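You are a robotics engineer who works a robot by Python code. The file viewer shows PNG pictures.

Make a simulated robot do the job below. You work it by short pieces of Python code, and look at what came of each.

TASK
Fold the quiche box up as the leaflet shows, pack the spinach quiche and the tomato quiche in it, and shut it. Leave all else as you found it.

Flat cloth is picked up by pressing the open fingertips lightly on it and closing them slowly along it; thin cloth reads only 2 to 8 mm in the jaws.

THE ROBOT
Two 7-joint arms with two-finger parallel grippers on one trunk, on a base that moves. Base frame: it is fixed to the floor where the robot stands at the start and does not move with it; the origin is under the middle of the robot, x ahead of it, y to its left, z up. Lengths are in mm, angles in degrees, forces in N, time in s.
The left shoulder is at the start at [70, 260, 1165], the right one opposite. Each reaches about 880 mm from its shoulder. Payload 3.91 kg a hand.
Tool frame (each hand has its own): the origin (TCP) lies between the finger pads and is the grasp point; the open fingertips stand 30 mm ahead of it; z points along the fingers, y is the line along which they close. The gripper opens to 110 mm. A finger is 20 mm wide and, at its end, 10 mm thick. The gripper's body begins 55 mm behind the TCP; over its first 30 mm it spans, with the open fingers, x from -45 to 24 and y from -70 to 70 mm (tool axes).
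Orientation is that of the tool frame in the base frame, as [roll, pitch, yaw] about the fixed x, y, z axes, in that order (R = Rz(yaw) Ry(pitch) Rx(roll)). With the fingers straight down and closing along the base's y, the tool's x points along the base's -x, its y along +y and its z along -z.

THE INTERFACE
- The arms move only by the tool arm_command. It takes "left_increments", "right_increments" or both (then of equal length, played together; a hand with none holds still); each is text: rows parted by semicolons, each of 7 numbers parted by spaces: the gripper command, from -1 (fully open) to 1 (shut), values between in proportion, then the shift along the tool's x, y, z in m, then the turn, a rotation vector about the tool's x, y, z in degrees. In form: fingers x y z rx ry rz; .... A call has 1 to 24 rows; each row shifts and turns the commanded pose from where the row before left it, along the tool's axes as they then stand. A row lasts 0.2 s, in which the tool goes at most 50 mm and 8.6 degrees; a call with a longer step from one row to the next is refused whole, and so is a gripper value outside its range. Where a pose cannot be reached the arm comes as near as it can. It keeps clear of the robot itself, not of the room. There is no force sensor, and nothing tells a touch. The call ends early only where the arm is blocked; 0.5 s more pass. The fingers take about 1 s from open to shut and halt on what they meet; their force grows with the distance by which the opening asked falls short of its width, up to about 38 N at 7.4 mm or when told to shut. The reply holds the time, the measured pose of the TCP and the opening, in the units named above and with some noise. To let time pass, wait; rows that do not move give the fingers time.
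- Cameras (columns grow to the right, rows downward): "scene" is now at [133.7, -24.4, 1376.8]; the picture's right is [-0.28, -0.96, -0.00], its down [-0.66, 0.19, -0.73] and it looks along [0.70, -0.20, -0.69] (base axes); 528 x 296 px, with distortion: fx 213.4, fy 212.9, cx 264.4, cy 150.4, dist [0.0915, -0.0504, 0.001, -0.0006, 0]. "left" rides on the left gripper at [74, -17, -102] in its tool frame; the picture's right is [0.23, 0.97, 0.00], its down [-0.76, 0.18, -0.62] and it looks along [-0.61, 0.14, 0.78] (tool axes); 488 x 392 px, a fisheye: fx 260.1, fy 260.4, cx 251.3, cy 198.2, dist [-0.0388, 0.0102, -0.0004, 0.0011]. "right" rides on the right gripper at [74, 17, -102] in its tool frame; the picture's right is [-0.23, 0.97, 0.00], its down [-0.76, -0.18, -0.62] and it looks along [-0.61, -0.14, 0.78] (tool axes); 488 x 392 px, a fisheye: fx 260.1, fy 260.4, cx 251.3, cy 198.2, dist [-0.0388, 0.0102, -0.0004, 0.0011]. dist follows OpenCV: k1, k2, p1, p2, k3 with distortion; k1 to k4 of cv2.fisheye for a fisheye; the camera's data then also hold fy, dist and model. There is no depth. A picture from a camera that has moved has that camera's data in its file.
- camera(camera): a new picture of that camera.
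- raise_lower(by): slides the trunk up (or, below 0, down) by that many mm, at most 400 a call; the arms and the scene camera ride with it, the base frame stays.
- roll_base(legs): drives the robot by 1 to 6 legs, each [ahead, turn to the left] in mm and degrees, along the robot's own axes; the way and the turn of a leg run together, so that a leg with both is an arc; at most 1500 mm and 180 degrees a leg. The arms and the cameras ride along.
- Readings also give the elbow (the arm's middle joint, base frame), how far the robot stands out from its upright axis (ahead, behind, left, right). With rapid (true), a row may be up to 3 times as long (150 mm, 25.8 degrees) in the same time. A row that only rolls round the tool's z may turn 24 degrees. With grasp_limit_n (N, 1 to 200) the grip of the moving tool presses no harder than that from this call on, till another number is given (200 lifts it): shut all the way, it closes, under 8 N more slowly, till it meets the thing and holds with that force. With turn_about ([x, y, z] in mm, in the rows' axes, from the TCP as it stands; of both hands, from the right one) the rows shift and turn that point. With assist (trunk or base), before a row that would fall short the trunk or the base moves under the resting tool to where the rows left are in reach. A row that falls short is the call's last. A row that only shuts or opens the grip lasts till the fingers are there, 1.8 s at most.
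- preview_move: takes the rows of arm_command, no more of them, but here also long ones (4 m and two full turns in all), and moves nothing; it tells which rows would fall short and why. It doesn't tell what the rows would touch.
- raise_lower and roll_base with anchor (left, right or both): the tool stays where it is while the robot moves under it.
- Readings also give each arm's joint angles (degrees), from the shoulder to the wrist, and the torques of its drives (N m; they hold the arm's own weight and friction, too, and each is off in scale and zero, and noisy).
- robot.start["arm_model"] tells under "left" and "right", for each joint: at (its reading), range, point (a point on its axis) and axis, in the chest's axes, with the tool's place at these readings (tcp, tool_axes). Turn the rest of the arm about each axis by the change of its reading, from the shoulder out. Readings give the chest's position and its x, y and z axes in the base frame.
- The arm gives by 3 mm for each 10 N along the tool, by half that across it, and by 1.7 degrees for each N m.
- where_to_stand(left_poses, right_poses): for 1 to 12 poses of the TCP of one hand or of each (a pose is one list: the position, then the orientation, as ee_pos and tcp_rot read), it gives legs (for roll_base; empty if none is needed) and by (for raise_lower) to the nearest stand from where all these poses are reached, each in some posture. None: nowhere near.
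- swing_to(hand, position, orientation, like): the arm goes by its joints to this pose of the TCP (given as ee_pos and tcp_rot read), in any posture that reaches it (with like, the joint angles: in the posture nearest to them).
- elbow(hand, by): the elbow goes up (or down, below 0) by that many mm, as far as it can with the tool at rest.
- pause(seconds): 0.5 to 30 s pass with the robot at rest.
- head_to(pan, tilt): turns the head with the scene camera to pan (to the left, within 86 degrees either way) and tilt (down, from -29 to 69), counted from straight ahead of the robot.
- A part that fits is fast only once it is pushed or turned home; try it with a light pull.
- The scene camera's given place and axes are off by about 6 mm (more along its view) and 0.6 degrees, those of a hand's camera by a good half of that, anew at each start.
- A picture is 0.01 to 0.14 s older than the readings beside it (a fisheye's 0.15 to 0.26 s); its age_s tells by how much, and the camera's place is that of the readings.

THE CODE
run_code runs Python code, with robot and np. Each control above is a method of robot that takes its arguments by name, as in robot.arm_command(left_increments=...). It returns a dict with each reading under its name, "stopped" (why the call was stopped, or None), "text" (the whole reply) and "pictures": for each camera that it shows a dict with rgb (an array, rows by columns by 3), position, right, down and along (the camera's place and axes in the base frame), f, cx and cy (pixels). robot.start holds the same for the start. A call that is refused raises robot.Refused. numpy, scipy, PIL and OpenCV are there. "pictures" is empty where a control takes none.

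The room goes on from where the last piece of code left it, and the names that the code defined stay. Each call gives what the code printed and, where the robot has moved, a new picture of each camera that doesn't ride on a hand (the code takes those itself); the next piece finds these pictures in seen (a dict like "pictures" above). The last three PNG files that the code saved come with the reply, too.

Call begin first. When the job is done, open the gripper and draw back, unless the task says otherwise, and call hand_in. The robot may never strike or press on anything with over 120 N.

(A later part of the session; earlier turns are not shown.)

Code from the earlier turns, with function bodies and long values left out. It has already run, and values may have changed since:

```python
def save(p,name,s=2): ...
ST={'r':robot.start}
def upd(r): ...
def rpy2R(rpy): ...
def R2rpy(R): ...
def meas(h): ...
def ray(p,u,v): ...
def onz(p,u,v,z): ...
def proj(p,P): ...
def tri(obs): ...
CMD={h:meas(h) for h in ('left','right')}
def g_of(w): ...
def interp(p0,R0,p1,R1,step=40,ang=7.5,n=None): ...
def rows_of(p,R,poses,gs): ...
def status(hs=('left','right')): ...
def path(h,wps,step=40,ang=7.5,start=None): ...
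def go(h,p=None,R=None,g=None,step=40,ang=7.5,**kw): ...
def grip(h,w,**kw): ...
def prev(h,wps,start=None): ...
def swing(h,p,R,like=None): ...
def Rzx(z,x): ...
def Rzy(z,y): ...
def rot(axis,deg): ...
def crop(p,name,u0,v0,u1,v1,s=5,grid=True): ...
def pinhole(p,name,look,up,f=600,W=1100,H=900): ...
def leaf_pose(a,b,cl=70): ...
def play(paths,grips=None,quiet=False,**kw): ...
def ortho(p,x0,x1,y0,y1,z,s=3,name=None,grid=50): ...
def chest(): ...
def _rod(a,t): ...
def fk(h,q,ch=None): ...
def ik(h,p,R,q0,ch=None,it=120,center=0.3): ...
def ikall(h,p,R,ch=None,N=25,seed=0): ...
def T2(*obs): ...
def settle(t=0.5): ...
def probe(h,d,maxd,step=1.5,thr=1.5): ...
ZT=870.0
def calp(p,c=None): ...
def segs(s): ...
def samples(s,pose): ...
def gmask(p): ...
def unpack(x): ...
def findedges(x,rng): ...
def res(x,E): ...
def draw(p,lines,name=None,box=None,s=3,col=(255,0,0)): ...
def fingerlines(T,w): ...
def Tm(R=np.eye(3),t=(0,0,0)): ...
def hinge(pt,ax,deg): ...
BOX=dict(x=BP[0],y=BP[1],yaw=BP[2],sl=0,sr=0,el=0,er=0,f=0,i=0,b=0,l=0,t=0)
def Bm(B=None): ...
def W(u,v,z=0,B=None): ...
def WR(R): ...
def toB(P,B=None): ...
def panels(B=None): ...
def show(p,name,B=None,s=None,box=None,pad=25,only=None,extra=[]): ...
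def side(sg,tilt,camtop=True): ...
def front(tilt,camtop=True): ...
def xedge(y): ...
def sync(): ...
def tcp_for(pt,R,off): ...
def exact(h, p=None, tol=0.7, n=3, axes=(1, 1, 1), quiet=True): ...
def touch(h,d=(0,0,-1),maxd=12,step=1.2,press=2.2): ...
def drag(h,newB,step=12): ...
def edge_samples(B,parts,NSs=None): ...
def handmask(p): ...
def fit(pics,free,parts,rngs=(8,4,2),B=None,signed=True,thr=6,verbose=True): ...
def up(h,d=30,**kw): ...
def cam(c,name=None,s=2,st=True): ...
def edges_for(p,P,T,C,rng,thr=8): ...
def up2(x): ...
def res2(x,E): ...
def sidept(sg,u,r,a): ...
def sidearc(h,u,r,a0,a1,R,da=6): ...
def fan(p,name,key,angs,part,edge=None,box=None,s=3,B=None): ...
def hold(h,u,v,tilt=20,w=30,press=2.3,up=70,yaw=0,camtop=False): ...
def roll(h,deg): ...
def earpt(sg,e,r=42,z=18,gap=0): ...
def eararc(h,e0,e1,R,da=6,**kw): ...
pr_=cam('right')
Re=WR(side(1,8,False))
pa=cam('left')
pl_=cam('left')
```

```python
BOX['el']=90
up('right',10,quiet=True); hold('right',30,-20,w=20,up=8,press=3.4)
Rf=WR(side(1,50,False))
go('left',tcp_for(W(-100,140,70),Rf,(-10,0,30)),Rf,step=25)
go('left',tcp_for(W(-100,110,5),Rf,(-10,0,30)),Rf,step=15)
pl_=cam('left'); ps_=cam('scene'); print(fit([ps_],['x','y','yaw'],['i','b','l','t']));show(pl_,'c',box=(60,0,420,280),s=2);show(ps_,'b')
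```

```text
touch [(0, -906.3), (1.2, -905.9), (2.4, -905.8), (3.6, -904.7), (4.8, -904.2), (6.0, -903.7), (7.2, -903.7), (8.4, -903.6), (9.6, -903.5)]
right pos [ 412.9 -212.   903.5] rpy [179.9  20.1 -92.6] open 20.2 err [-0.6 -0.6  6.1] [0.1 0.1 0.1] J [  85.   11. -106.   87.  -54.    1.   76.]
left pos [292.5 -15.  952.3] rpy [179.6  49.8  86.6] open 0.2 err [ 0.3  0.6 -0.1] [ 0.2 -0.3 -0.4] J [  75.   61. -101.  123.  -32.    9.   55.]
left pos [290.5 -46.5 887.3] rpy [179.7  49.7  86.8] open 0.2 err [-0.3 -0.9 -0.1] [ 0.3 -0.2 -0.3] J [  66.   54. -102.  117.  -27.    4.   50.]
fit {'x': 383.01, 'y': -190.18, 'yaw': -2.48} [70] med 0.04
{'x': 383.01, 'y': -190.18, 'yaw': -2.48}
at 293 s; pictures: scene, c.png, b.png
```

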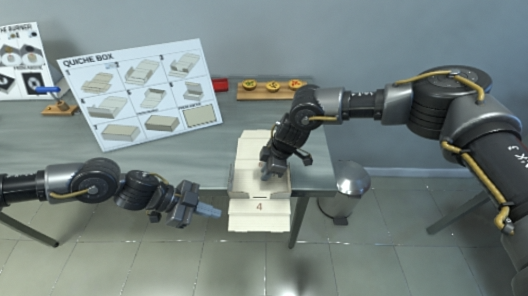

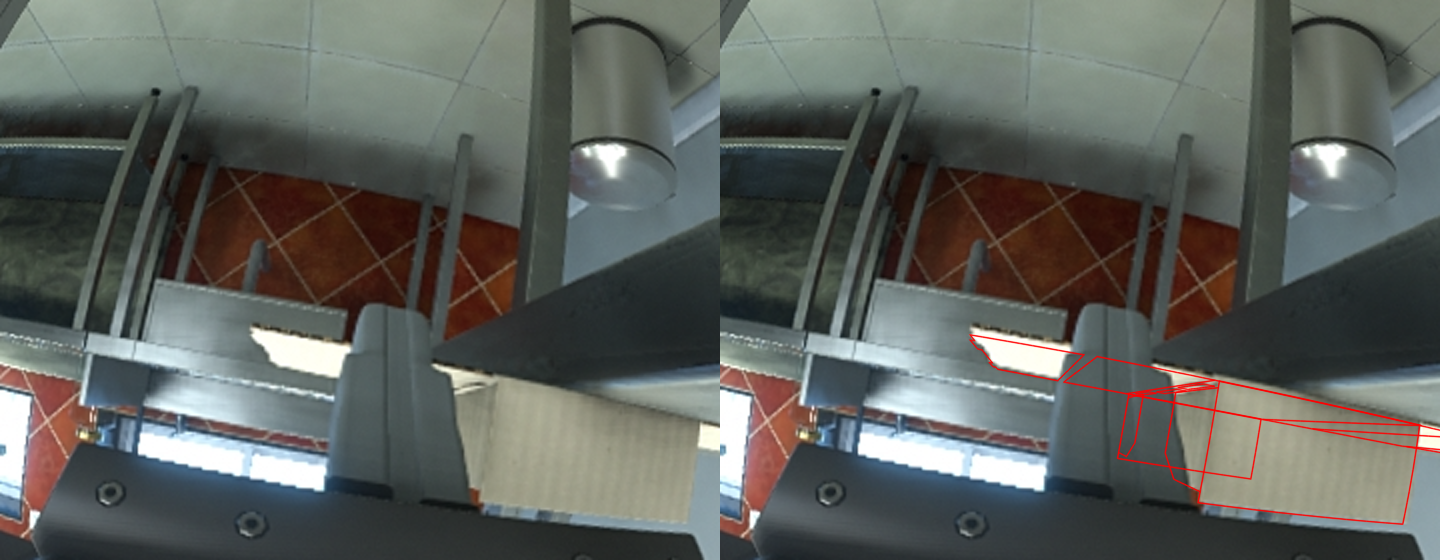

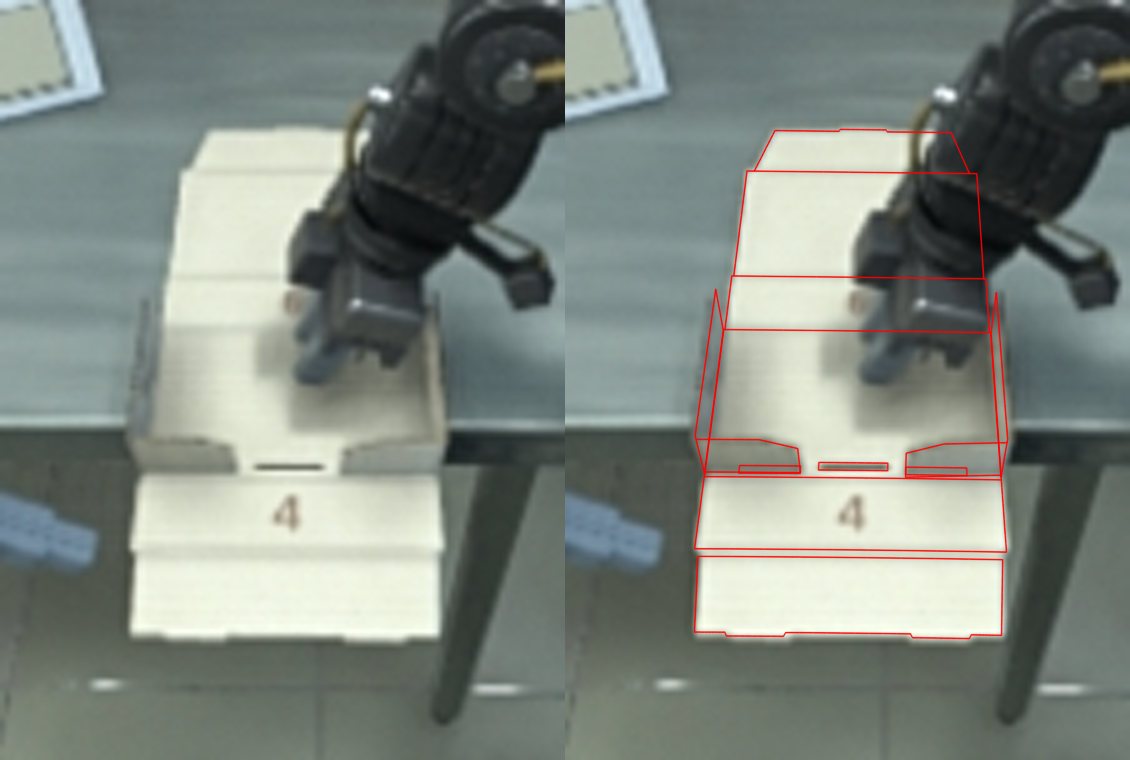

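```python
go('right',CMD['right'][0]+[0,0,1.0],quiet=True)
def frontpt(a,v=78):
    r=np.interp(a,[0,40],[27,36]); a=np.radians(a)
    return W(-53.5-r*np.cos(a)-0.75*np.sin(a)-10,v,r*np.sin(a)-0.75*np.cos(a)-9.6)
def frontarc(a0,a1,da=6):
    n=int(max(1,np.ceil(abs(a1-a0)/da)))
    return play({'left':[(tcp_for(frontpt(a),Rf,(-10,0,30)),Rf) for a in np.linspace(a0,a1,n+1)[1:]]})
go('left',tcp_for(frontpt(-12,105),Rf,(-10,0,30)),step=10)
go('left',tcp_for(frontpt(-12),Rf,(-10,0,30)),step=8)
frontarc(-12,75); 
pl_=cam('left'); show(pl_,'a',B={**BOX,'f':75},box=(100,100,420,280),s=3)
frontarc(75,88,3); status(('right',))
pl_=cam('left'); ps_=cam('scene'); show(pl_,'c',B={**BOX,'f':88},box=(100,100,420,280),s=3);show(ps_,'b',B={**BOX,'f':88})
```

```text
left pos [301.3 -51.1 865.5] rpy [179.7  49.8  87. ] open 0.2 err [ 0.5 -0.1 -0.9] [ 0.2 -0.2 -0.1] J [  64.   52. -102.  112.  -26.    6.   48.]
left pos [300.2 -78.  865.7] rpy [179.7  49.8  87. ] open 0.2 err [ 0.6  0.  -0.7] [ 0.2 -0.2 -0.1] J [  64.   48. -102.  112.  -25.    2.   50.]
left pos [316.6 -77.9 905.8] rpy [180.  50.  87.] open 0.2 err [ 0.8  0.9 -1.6] [-0.  -0.  -0.3] J [  68.   49. -100.  114.  -29.    4.   54.]
left pos [322.9 -80.2 908.9] rpy [179.8  50.1  86.8] open 0.2 err [-0.9 -1.1  0.2] [-0.1 -0.1 -0.4] J [ 69.  48. -99. 113. -29.   5.  54.]
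right pos [ 413.2 -211.5  903. ] rpy [179.9  20.2 -92.6] open 20.2 err [-0.3 -0.1  4.6] [0.2 0.1 0.1] J [  85.   11. -106.   87.  -53.    0.   76.]
at 302 s; pictures: scene, a.png, c.png, b.png
```

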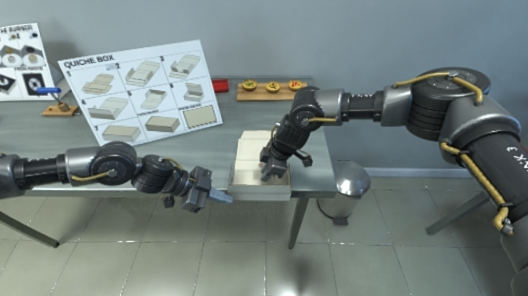

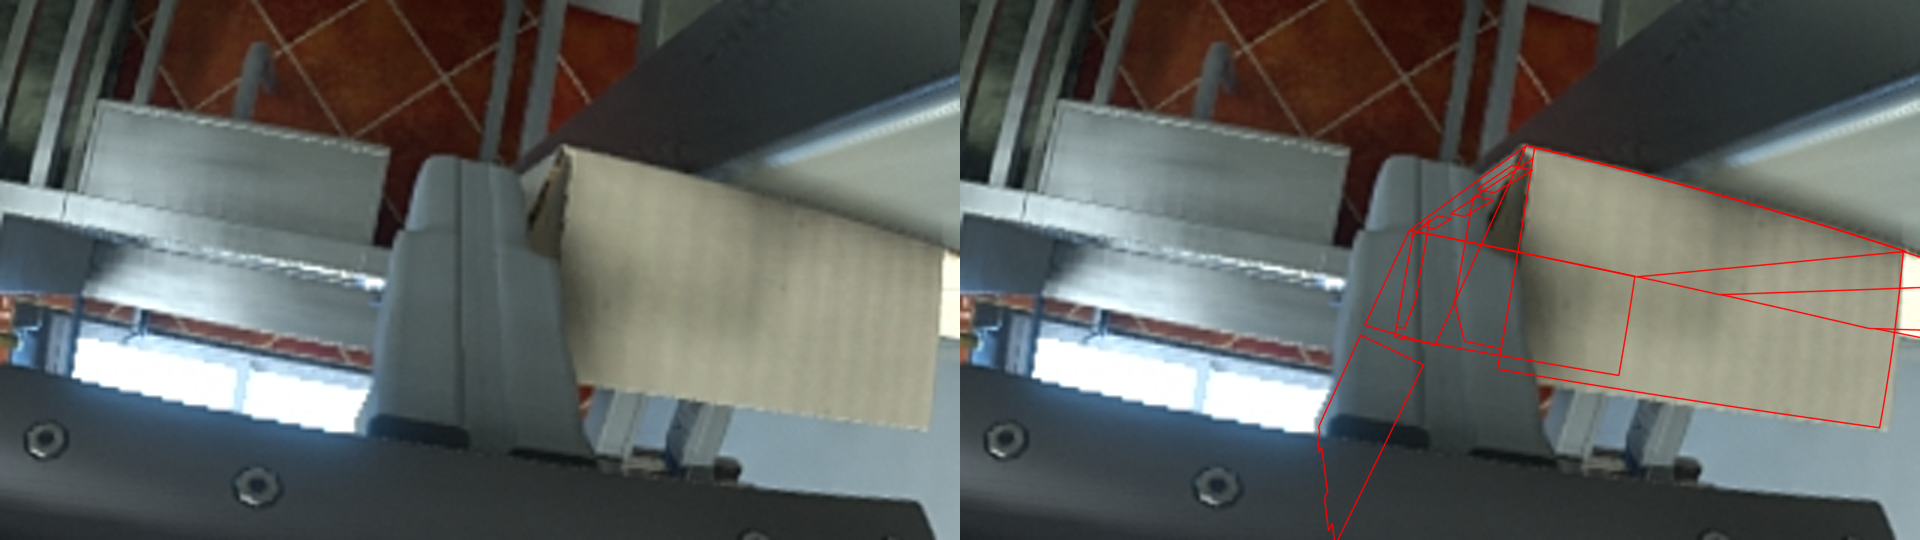

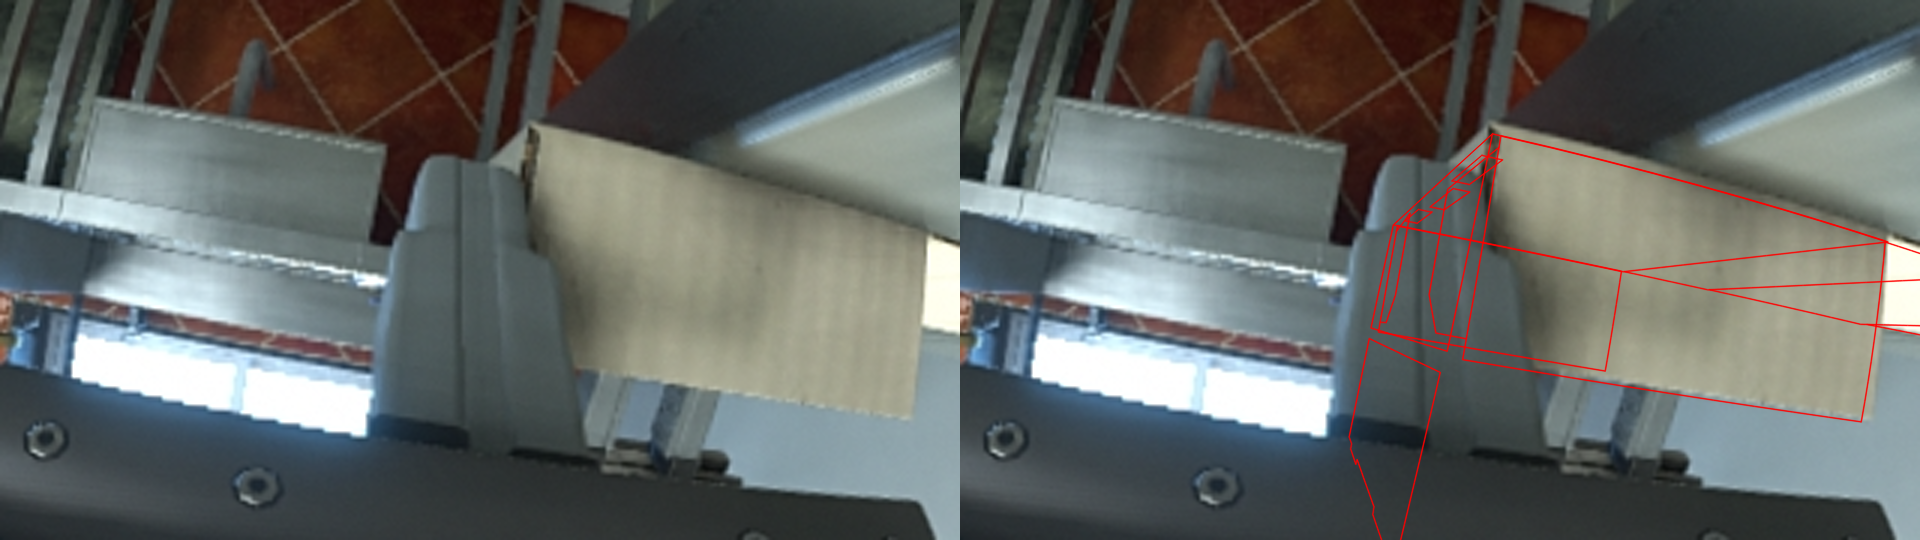

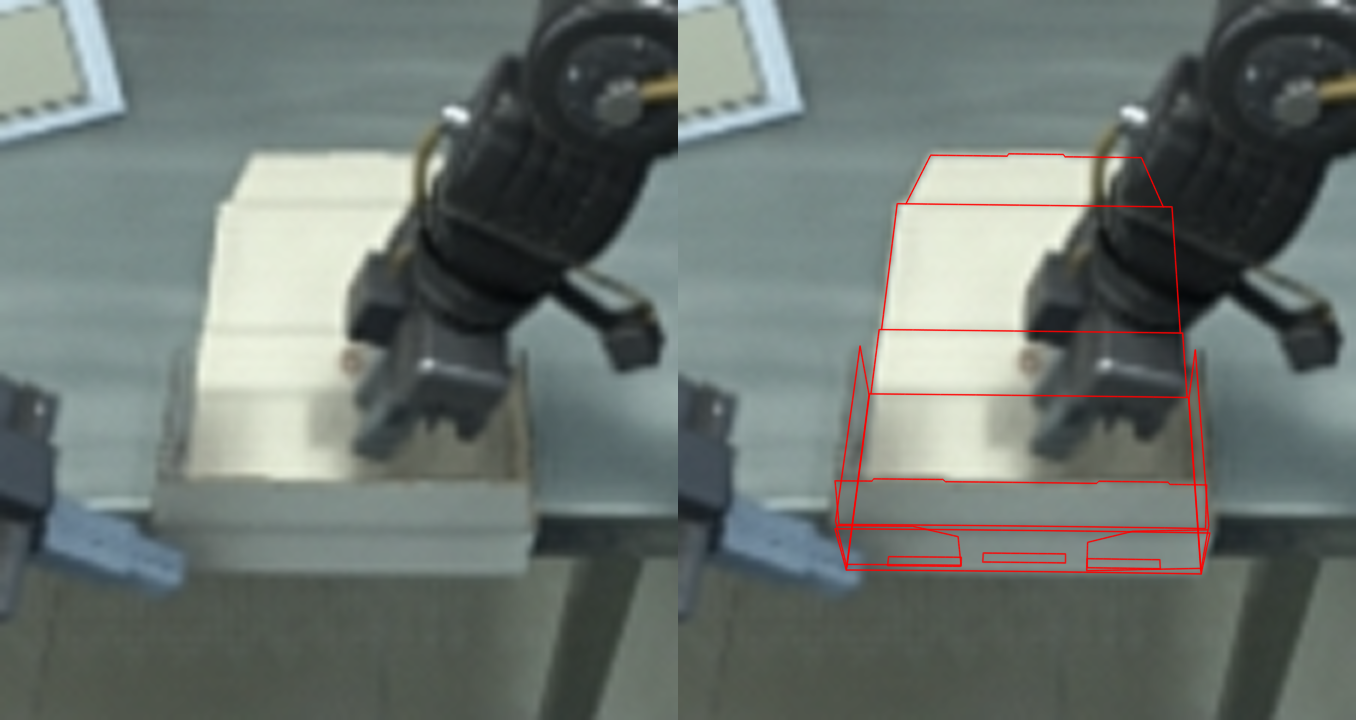

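```python
frontarc(88,35)
go('left',CMD['left'][0]+[0,40,0],step=15,quiet=True); up('left',90,quiet=True)
BOX['f']=52
go('right',CMD['right'][0]+[0,0,1.0],quiet=True)
drag('right',dict(x=470,y=-190,yaw=-2.6),step=8)
def hboxes(h,w):
    cy=-17 if h=='left' else 17
    b={'tip+':((-10,w/2,0),(10,w/2+10,30)),'tip-':((-10,-w/2-10,0),(10,-w/2,30)),'fin+':((-10,w/2,-55),(10,w/2+15,0)),'fin-':((-10,-w/2-15,-55),(10,-w/2,0)),
       'body':((-45,-70,-85),(24,70,-55)),'body2':((-48,-70,-122),(30,70,-85)),'wrist':((-48,-48,-250),(48,48,-122)),'cam':((56,cy-22,-135),(102,cy+22,-88))}
    return b
def sdbox(P,lo,hi):
    lo=np.array(lo);hi=np.array(hi); q=np.abs(P-(lo+hi)/2)-(hi-lo)/2
    return np.linalg.norm(np.maximum(q,0),axis=1)+np.minimum(q.max(1),0)
def panelpts(B=None,parts=None):
    out={}
    for k,v in panels(B).items():
        if k.startswith('slot') or (parts and k not in parts): continue
        c=v.mean(0); e=np.concatenate([np.linspace(v[i],v[(i+1)%len(v)],max(2,int(np.linalg.norm(v[i]-v[(i+1)%len(v)])/3))) for i in range(len(v))])
        out[k]=np.concatenate([c+(e-c)*f for f in (1,.85,.7,.5,.25)])
    return out
def clear(h,T,w,B=None,parts=None,lim=12,skip=()):
    t,R=T; out=[]
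    for k,P in panelpts(B,parts).items():
        L=(P-t)@R
        for n,(lo,hi) in hboxes(h,w).items():
            if n in skip: continue
            d=sdbox(L,lo,hi).min()-0.75
            if d<lim: out.append((k,n,round(float(d),1)))
    return out
def boxpts(lo,hi,st=10):
    g=[np.linspace(a,b,max(2,int((b-a)/st)+1)) for a,b in zip(lo,hi)]; return np.stack(np.meshgrid(*g),-1).reshape(-1,3)
def handhand(TL,wl,TR,wr):
    best=(1e9,)
    for n,(lo,hi) in hboxes('left',wl).items():
        P=(boxpts(lo,hi)@TL[1].T+TL[0]-TR[0])@TR[1]
        for m,(l2,h2) in hboxes('right',wr).items(): best=min(best,(round(float(sdbox(P,l2,h2).min()),1),n,m))
    return best
def lowest(h,T,w):
    t,R=T; return {n:round(float((boxpts(lo,hi,200)@R.T+t)[:,2].min()-ZT),1) for n,(lo,hi) in hboxes(h,w).items()}
ps_=cam('scene'); BOX['x']-=10; BOX.update(fit([ps_],['x','y','yaw'],['b','l','t'])); show(ps_,'b')
Rp=WR(side(1,10,False))
go('left',tcp_for(W(-60,60,130),Rp,(0,0,30)),Rp,g=g_of(36))
pl_=cam('left'); BOX.update(fit([pl_],['x','y','yaw','f'],['b','l','t','i'],rngs=(5,3,2)));show(pl_,'a',box=(60,0,460,280),s=2)
```

```text
left pos [297.8 -77.3 891.8] rpy [179.7  50.   86.9] open 0.2 err [ 1.   0.6 -0.4] [-0.  -0.2 -0.2] J [  66.   50. -101.  116.  -26.    2.   52.]
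right pos [ 497.1 -211.1  903.5] rpy [179.8  20.  -92.6] open 19.4 err [-2.2  0.8  4.1] [0.  0.2 0.1] J [  86.    3. -108.   61.  -54.   15.   63.]
fit {'x': 455.94, 'y': -188.45, 'yaw': -1.68} [39] med 0.02
left pos [ 398.9 -122.6 1028.4] rpy [179.9   9.8  88.2] open 35.9 err [ 1.  -1.1 -1.9] [ 0.2 -0.1 -0.1] J [ 101.   19. -102.  103.  -69.    9.   86.]
fit {'x': 453.53, 'y': -186.51, 'yaw': -1.98, 'f': 55.89} [81] med 0.23
at 312 s; pictures: scene, b.png, a.png
```

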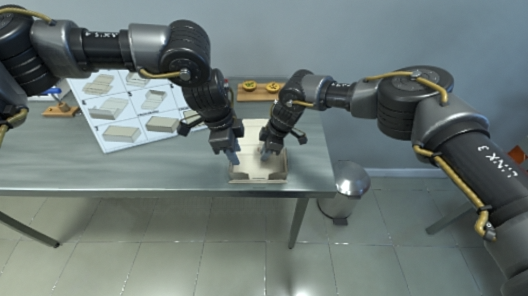

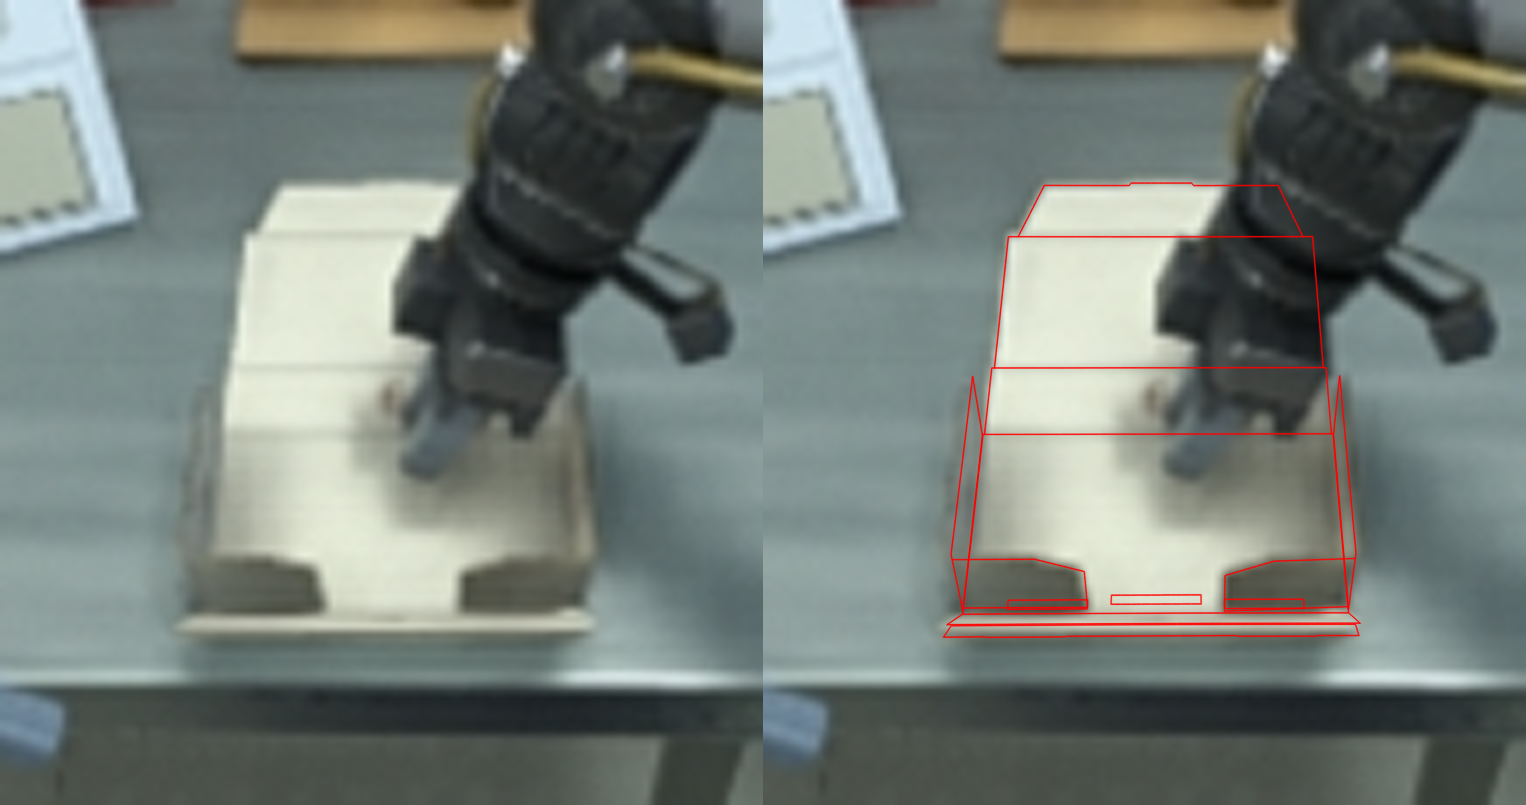

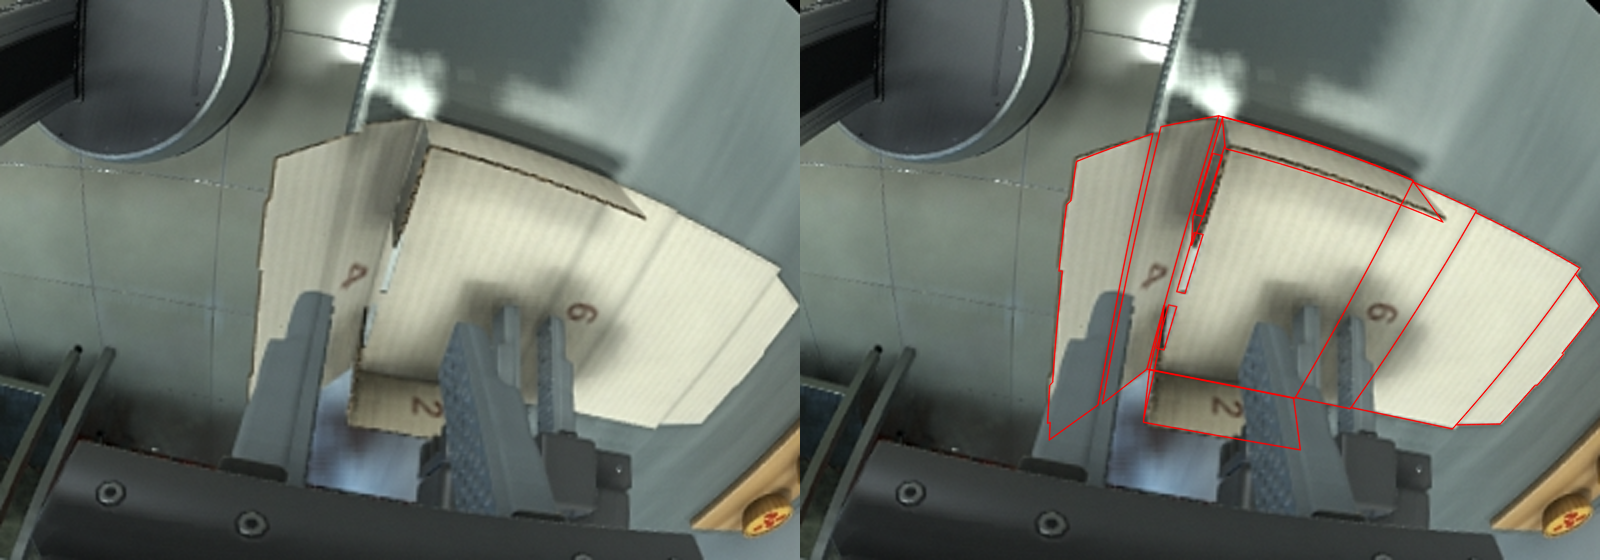

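```python
Y=[0,1,0];X=[1,0,0]
def lowcorner(R,w):
    c=np.array([(a,b*(w/2+10),30) for a in (10,-10) for b in (1,-1)]); return c[np.argmin((c@R.T)[:,2])]
Rh=WR(rot(Y,18)@side(-1,25,False)); Th=(tcp_for(W(28,-50,0.75),Rh,lowcorner(Rh,0)),Rh)
def innerpt(f,i,r):
    F=hinge((-53.5,0,0),Y,f); I=F@hinge((-98.5,0,0),Y,i/2)@hinge((-103,0,0),Y,i/2)
    return (I@[-103-r,0,-0.75,1])[[0,2]]
VL=14
def rollpose(f,i,w,gam,r=31):
    R=WR(rot(Y,-gam)@side(1,8,False)); k=np.interp(i,[55,80],[10,0]); r=r-np.interp(i,[55,80,100],[0,4,1])
    u,z=innerpt(f,i,r)
    return tcp_for(W(u,VL,z),R,(10 if 50<i<150 else 0,w/2+k,30)),R
def frontpad(T,w): return toB(T[0]+T[1]@[0,-w/2,30])[[0,2]]
for f,i,w,gam in [(45,0,44,12),(70,0,44,12),(90,0,44,12),(90,30,44,12),(90,60,44,12),(90,75,44,12),(90,90,44,12),(90,105,38,10),(90,120,33,6),(90,135,28,3),(90,150,22,0),(90,165,15,0),(90,180,7,0)]:
    T=rollpose(f,i,w,gam); B={**BOX,'f':max(f,56),'i':i}
    print(f,i,toB(T[0]),frontpad(T,w),clear('left',T,w,B,lim=6),'| R',clear('right',Th,0,B,parts=['i','sr','er','f'],lim=12),handhand(T,w,Th,0))
for h,T in (('right',Th),('left',rollpose(45,0,44,12)),('left',rollpose(90,90,44,12))):
    q,e,mg,el=ik(h,*T,ST['r'][h+'_joint angles']); print(h,q.round(0),round(e,1),round(mg))
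```

```text
45 0 [-148.4   18.2   78.8] [-163.8   45.2] [] | R [] (83.8, 'body', 'body')
70 0 [-119.2   18.2   97.8] [-134.6   64.2] [('i', 'tip+', -1.6)] | R [] (65.9, 'body', 'body2')
90 0 [-91.7  18.2 102.9] [-107.1   69.3] [('i', 'tip+', 0.9)] | R [] (48.1, 'body', 'body2')
90 30 [-75.   18.2  99. ] [-90.3  65.3] [('i', 'tip+', 1.5)] | R [] (37.9, 'body', 'body2')
90 60 [-61.3   8.3  88.8] [-76.6  55.2] [('i', 'tip+', 1.6)] | R [] (22.2, 'body', 'body2')
90 75 [-54.    8.3  81.9] [-69.4  48.3] [('i', 'tip+', -0.4)] | R [] (18.4, 'body', 'body2')
90 90 [-49.8   8.3  74.8] [-65.1  41.1] [('i', 'tip+', 1.5)] | R [] (17.2, 'body', 'body')
90 105 [-44.9   8.3  68. ] [-58.4  35.5] [('f', 'tip-', 3.9), ('i', 'tip+', 2.3)] | R [] (12.9, 'body', 'body')
90 120 [-42.9   8.3  62.1] [-56.2  30.8] [('f', 'tip-', 2.1), ('i', 'tip+', 3.1)] | R [] (9.1, 'body', 'body')
90 135 [-43.2   8.3  56.4] [-55.6  26. ] [('f', 'tip-', 1.5), ('i', 'tip+', 3.2)] | R [] (7.6, 'body', 'body')
90 150 [-44.5  18.2  50.3] [-55.5  20.6] [('f', 'tip-', 1.3), ('f', 'fin-', 3.6), ('i', 'tip+', 1.6), ('i', 'tip-', 5.6)] | R [] (17.4, 'body', 'body')
90 165 [-48.   18.2  46.5] [-55.5  16.8] [('el', 'tip-', 5.9), ('f', 'tip-', 1.3), ('f', 'fin-', 1.3), ('i', 'tip+', 1.3), ('i', 'tip-', 5.8), ('i', 'fin-', 5.8)] | R [] (17.4, 'body', 'body')
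90 180 [-51.8  18.2  44.7] [-55.2  15. ] [('el', 'tip+', 5.5), ('el', 'tip-', 5.5), ('f', 'tip+', 4.5), ('f', 'tip-', 1.0), ('f', 'fin+', 4.5), ('f', 'fin-', 1.0), ('i', 'tip+', -0.0), ('i', 'tip-', 5.5), ('i', 'fin+', -0.0), ('i', 'fin-', 5.5)] | R [] (17.7, 'body', 'body')
right [  85.    1. -117.   48.  -55.   43.   60.] 0.0 24
left [  99.    5. -116.  122.  -61.  -19.  112.] 0.0 22
left [  95.    8. -112.  101.  -60.  -11.   91.] 0.0 24
at 312 s; pictures: none, as the robot has not moved
```

```python
def rollpose(f,i,w,gam,r=31):
    R=WR(rot(Y,-gam)@side(1,8,False)); k=np.interp(i,[55,80],[10,0]); r=r-np.interp(i,[55,80,100],[0,4,1])
    u,z=innerpt(f,i,r)
    return tcp_for(W(u,14,z+1.4),R,(0,w/2+k,30)),R
go('left',tcp_for(W(-135,40,120),Rp,(0,0,30)),Rp,g=g_of(44),step=25)
up('right',15,quiet=True)
go('right',Th[0]+[0,0,15],Th[1],g=1,step=10,ang=5); go('right',Th[0]+[0,0,4],step=10,quiet=True); exact('right',Th[0]+[0,0,3]); touch('right',press=3.4); status(('right',))
T=rollpose(45,0,44,12); go('left',T[0]+[0,0,40],T[1],step=20,quiet=True); go('left',*T,step=15)
pl_=cam('left'); print(fit([pl_],['x','y','yaw','f'],['b','l','t','i'],rngs=(5,3,2)));show(pl_,'a',box=(60,0,460,280),s=2)
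```

```text
left pos [ 319.  -137.  1019.8] rpy [179.9   9.8  88.4] open 44.0 err [-1.1 -0.3 -0.5] [ 0.2 -0.1  0.1] J [ 100.   18. -100.  119.  -69.    3.  103.]
right pos [ 478.8 -240.9  919.2] rpy [ 160.3   24.  -100.2] open 0.0 err [-1.1  0.2 -0.3] [ 0.3 -0.1 -0. ] J [  86.    3. -112.   50.  -60.   40.   58.]
touch [(0, -906.1), (1.2, -905.7), (2.4, -904.1), (3.6, -903.8), (4.8, -903.4), (6.0, -902.9), (7.2, -902.9), (8.4, -902.6), (9.6, -902.5), (10.8, -902.4), (12.0, -902.4)]
right pos [ 481.1 -241.5  902.4] rpy [ 160.4   24.  -100. ] open 0.0 err [ 0.4 -0.1  8.1] [ 0.3 -0.2  0.1] J [  84.    1. -114.   46.  -58.   41.   57.]
left pos [ 306.1 -164.5  951.5] rpy [168.    7.7  86.5] open 44.0 err [ 0.3 -1.3  0.6] [0.1 0.1 0.1] J [  96.    7. -109.  122.  -69.  -19.  112.]
fit {'x': 456.05, 'y': -186.35, 'yaw': -2.14, 'f': 53.78} [57] med 0.03
{'x': 456.05, 'y': -186.35, 'yaw': -2.14, 'f': 53.78}
at 324 s; pictures: scene, a.png
```

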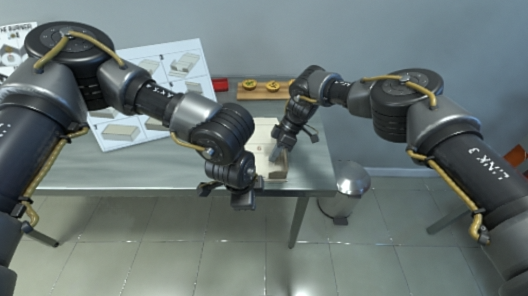

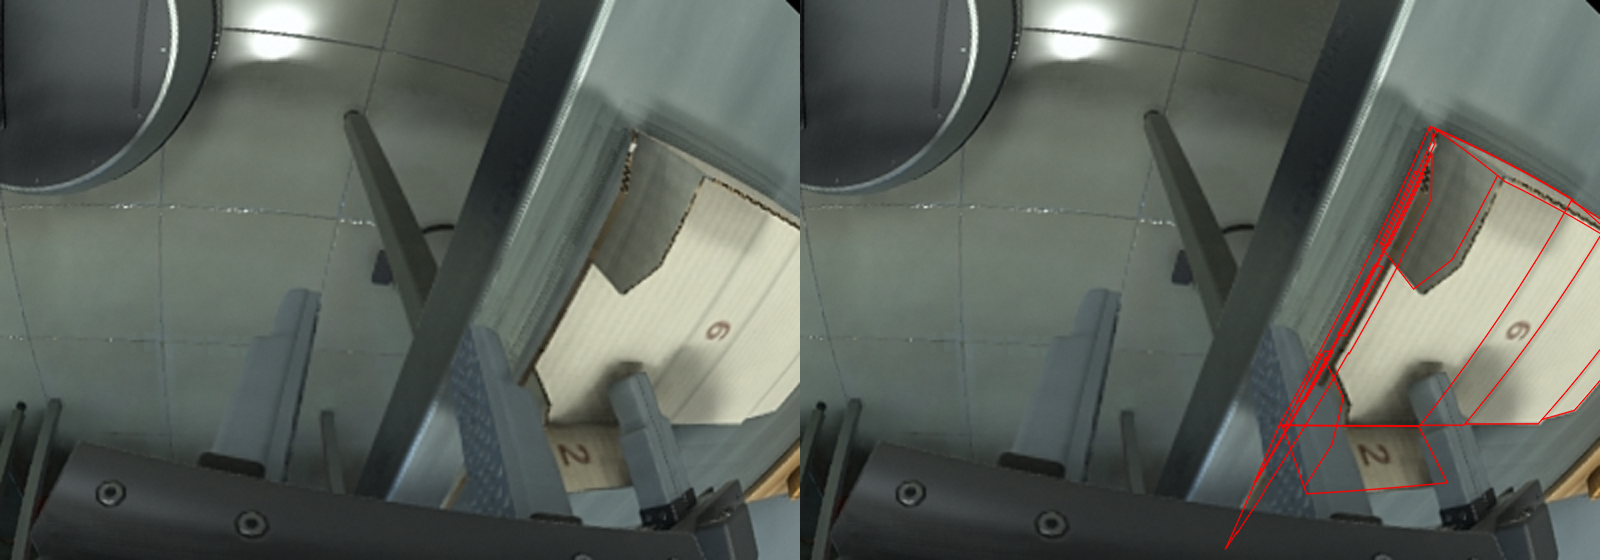

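```python
go('right',CMD['right'][0]+[0,0,3.5]); BOX.update(x=455.5,y=-186.5,yaw=-2.1)
play({'left':[rollpose(f,0,44,12) for f in range(49,91,4)]+[rollpose(90,i,44,12) for i in range(0,41,8)]})
pl_=cam('left'); show(pl_,'a',B={**BOX,'f':90,'i':40},box=(100,0,460,280),s=2)
play({'left':[rollpose(90,i,44,12) for i in range(46,89,6)]}); status(('right',))
pl_=cam('left'); show(pl_,'b',B={**BOX,'f':90,'i':88},box=(100,0,460,280),s=2)
pr_=cam('right'); show(pr_,'c',B={**BOX,'f':90,'i':88},box=(100,0,460,280),s=2)
```

```text
right pos [ 481.  -241.5  902.5] rpy [ 160.4   24.1 -100.1] open 0.0 err [ 0.3 -0.1  4.7] [ 0.4 -0.2  0. ] J [  85.    2. -113.   48.  -59.   41.   57.]
left pos [ 386.4 -166.1  967.2] rpy [168.1   7.7  86.6] open 43.5 err [ 0.3 -0.3 -0.8] [0.1 0.2 0.3] J [  96.   11. -108.  107.  -66.  -11.   94.]
left pos [ 406.3 -166.2  946.9] rpy [168.    7.5  86.6] open 44.0 err [0.  0.3 0.3] [0.3 0.1 0.4] J [  94.   10. -109.  101.  -64.  -12.   89.]
right pos [ 481.1 -241.3  902.6] rpy [ 160.7   24.  -100. ] open 0.0 err [0.4 0.1 4.8] [ 0.2 -0.4  0. ] J [  84.    2. -113.   47.  -58.   41.   57.]
at 332 s; pictures: scene, a.png, b.png, c.png
```

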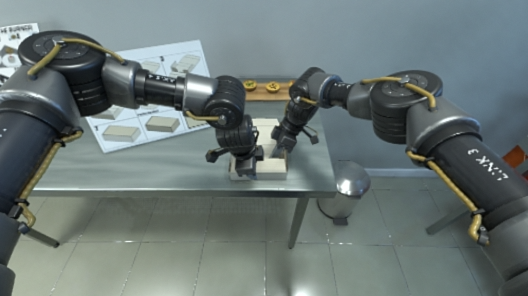

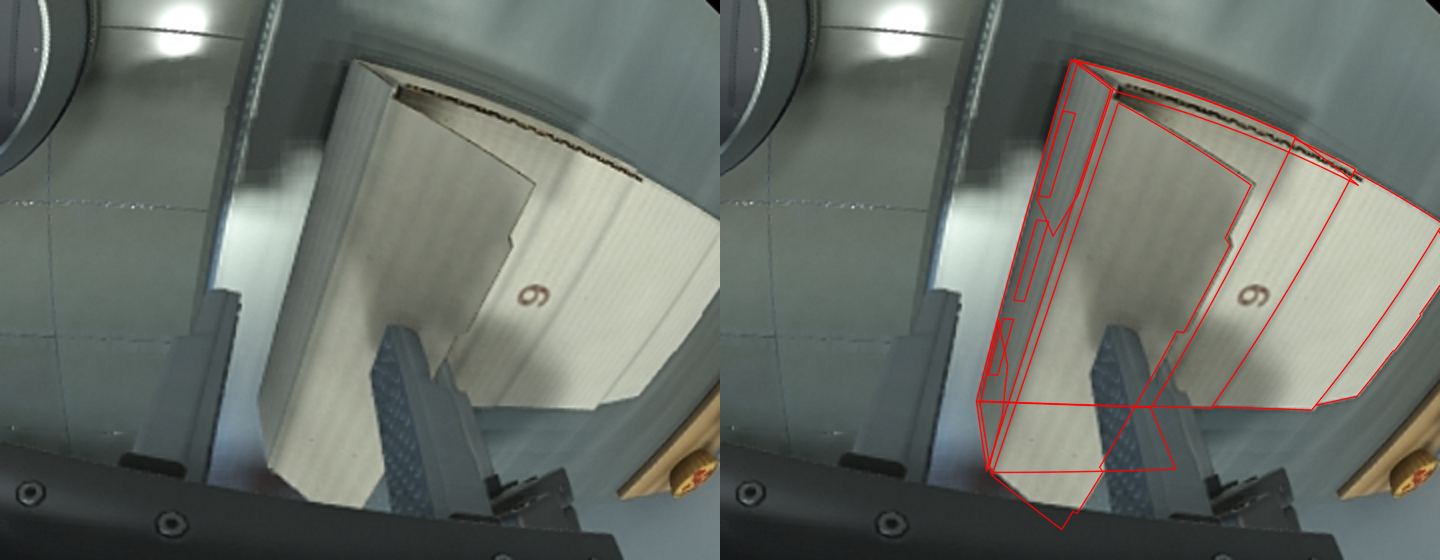

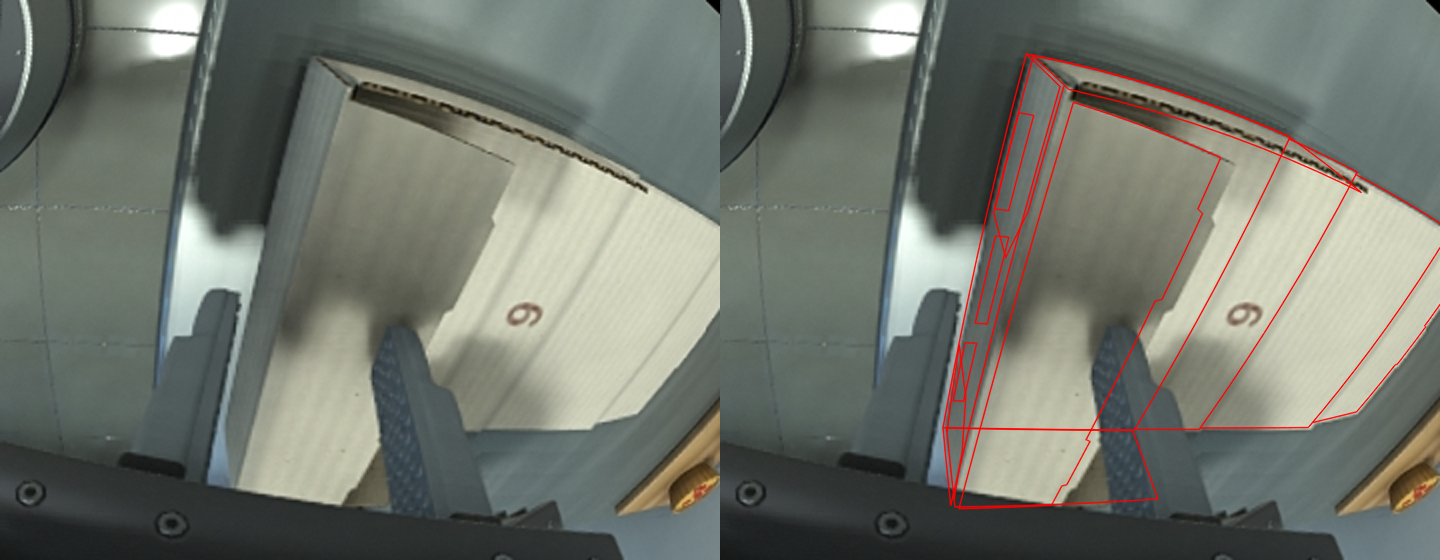

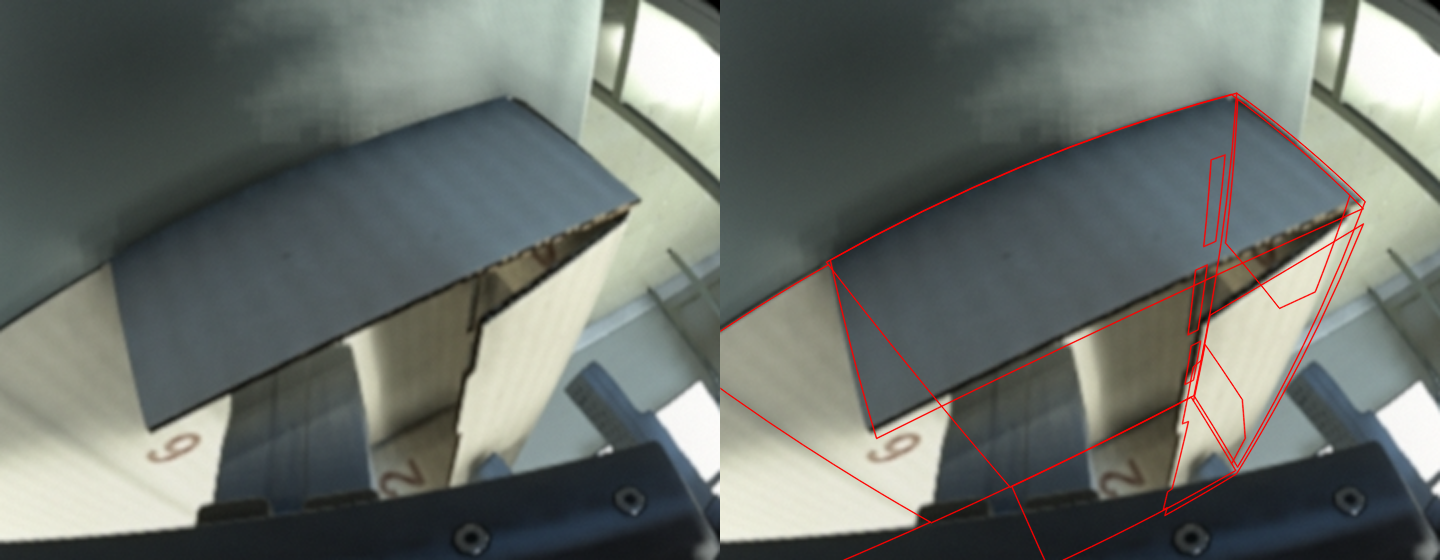

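```python
BOX.update(f=90,i=84)
print(fit([pl_],['x','y','yaw'],['b','l','t'],rngs=(4,3,2)))
print(fit([pl_],['x','y','yaw','i'],['b','l','t','i'],rngs=(4,3,2)))
BOX['x']=457
def rollstep(i,w,gam,dz=0):
    T=rollpose(90,i,w,gam); go('left',T[0]+[0,0,dz],T[1],step=3,ang=2,quiet=True); grip('left',w); print(i,'front pad',frontpad(meas('left'),ST['r']['left_opening']))
rollstep(105,39,10); rollstep(120,33,6)
pl_=cam('left'); show(pl_,'b',B={**BOX,'f':90,'i':120},box=(100,0,460,280),s=2)
pr_=cam('right'); show(pr_,'c',B={**BOX,'f':90,'i':120},box=(100,0,460,280),s=2)
```

```text
fit {'x': 459.2, 'y': -186.78, 'yaw': -2.59} [71] med 0.02
{'x': 459.2, 'y': -186.78, 'yaw': -2.59}
fit {'x': 459.17, 'y': -186.92, 'yaw': -2.53, 'i': 82.28} [76] med 0.04
{'x': 459.17, 'y': -186.92, 'yaw': -2.53, 'i': 82.28}
left pos [ 413.8 -167.1  939.1] rpy [169.8   8.1  86.8] open 39.1 err [ 1.2 -0.4  0.4] [-0.2 -0.1  0.3] J [  93.   10. -109.   98.  -63.  -10.   86.]
105 front pad [-57.9  35.7]
left pos [ 415.8 -167.   932.2] rpy [174.    8.1  87.1] open 33.6 err [ 0.9 -0.2 -0.7] [-0.1  0.1  0. ] J [  93.   10. -110.   94.  -62.   -4.   84.]
120 front pad [-55.5  30.2]
at 336 s; pictures: scene, b.png, c.png
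```

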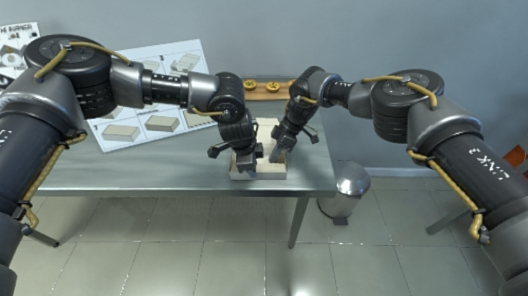

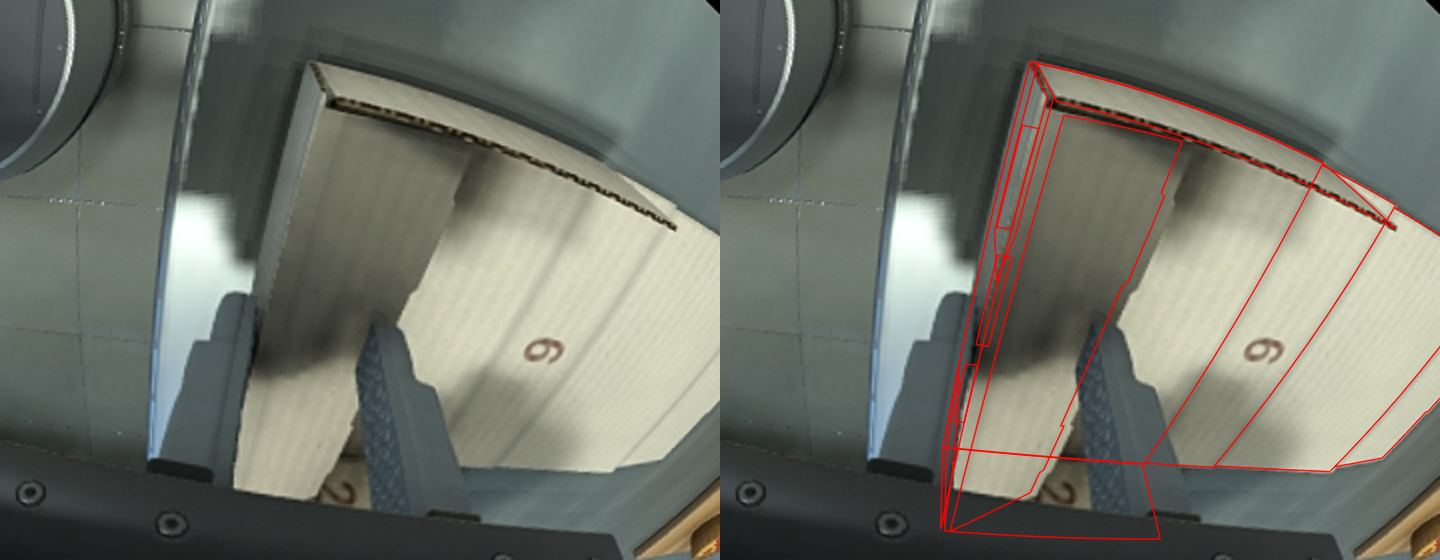

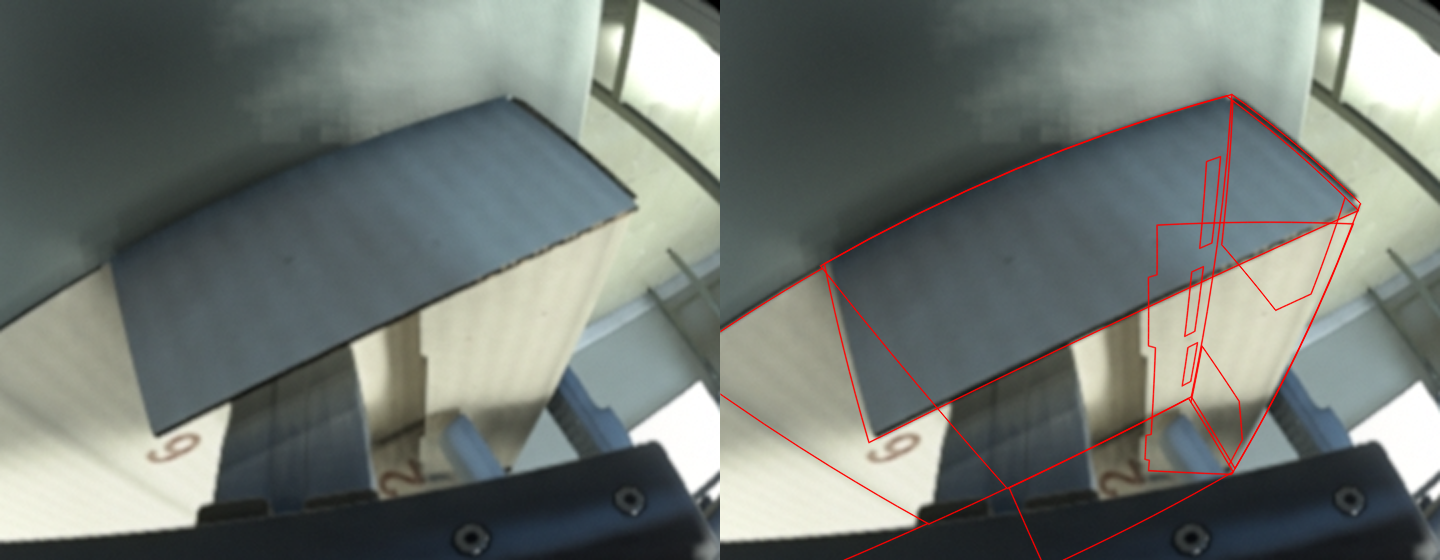

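```python
p,R=CMD['right']; go('right',p+[0,0,10],step=5,quiet=True); go('right',p+[25,-10,70],step=15,quiet=True); go('right',p+[30,-70,100],step=25)
rollstep(135,28,3); rollstep(150,22,0); rollstep(163,16,0)
pl_=cam('left'); print(fit([pl_],['x','y','yaw'],['b','l','t'],rngs=(4,3,2))); show(pl_,'b',B={**BOX,'f':90,'i':163},box=(100,0,460,280),s=2)
pr_=cam('right'); show(pr_,'c',B={**BOX,'f':90,'i':163},box=(100,0,460,280),s=2)
```

```text
right pos [ 508.8 -312.5  999.5] rpy [ 160.4   24.  -100. ] open 0.0 err [-1.9 -1.1  1.7] [ 0.3 -0.2  0.1] J [  95.    6. -118.   47.  -66.   52.   51.]
left pos [ 416.2 -169.   927.3] rpy [176.9   8.2  87.6] open 28.4 err [ 1.6 -2.2  0.2] [-0.2 -0.1  0.1] J [  92.    9. -110.   91.  -62.   -0.   82.]
135 front pad [-54.   26.1]
left pos [ 413.6 -168.5  921.7] rpy [179.9   8.2  88. ] open 21.3 err [ 0.4 -1.8 -0.7] [-0.2 -0.1  0.1] J [  92.    9. -110.   89.  -62.    3.   81.]
150 front pad [-54.6  21.2]
left pos [ 410.6 -168.3  919.5] rpy [179.8   8.2  88. ] open 15.5 err [ 0.5 -1.7  0.4] [-0.2 -0.2  0.1] J [  91.    9. -110.   90.  -62.    2.   81.]
163 front pad [-54.7  19. ]
fit {'x': 451.91, 'y': -186.71, 'yaw': -0.16} [29] med 0.22
{'x': 451.91, 'y': -186.71, 'yaw': -0.16}
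at 346 s; pictures: scene, b.png, c.png
```

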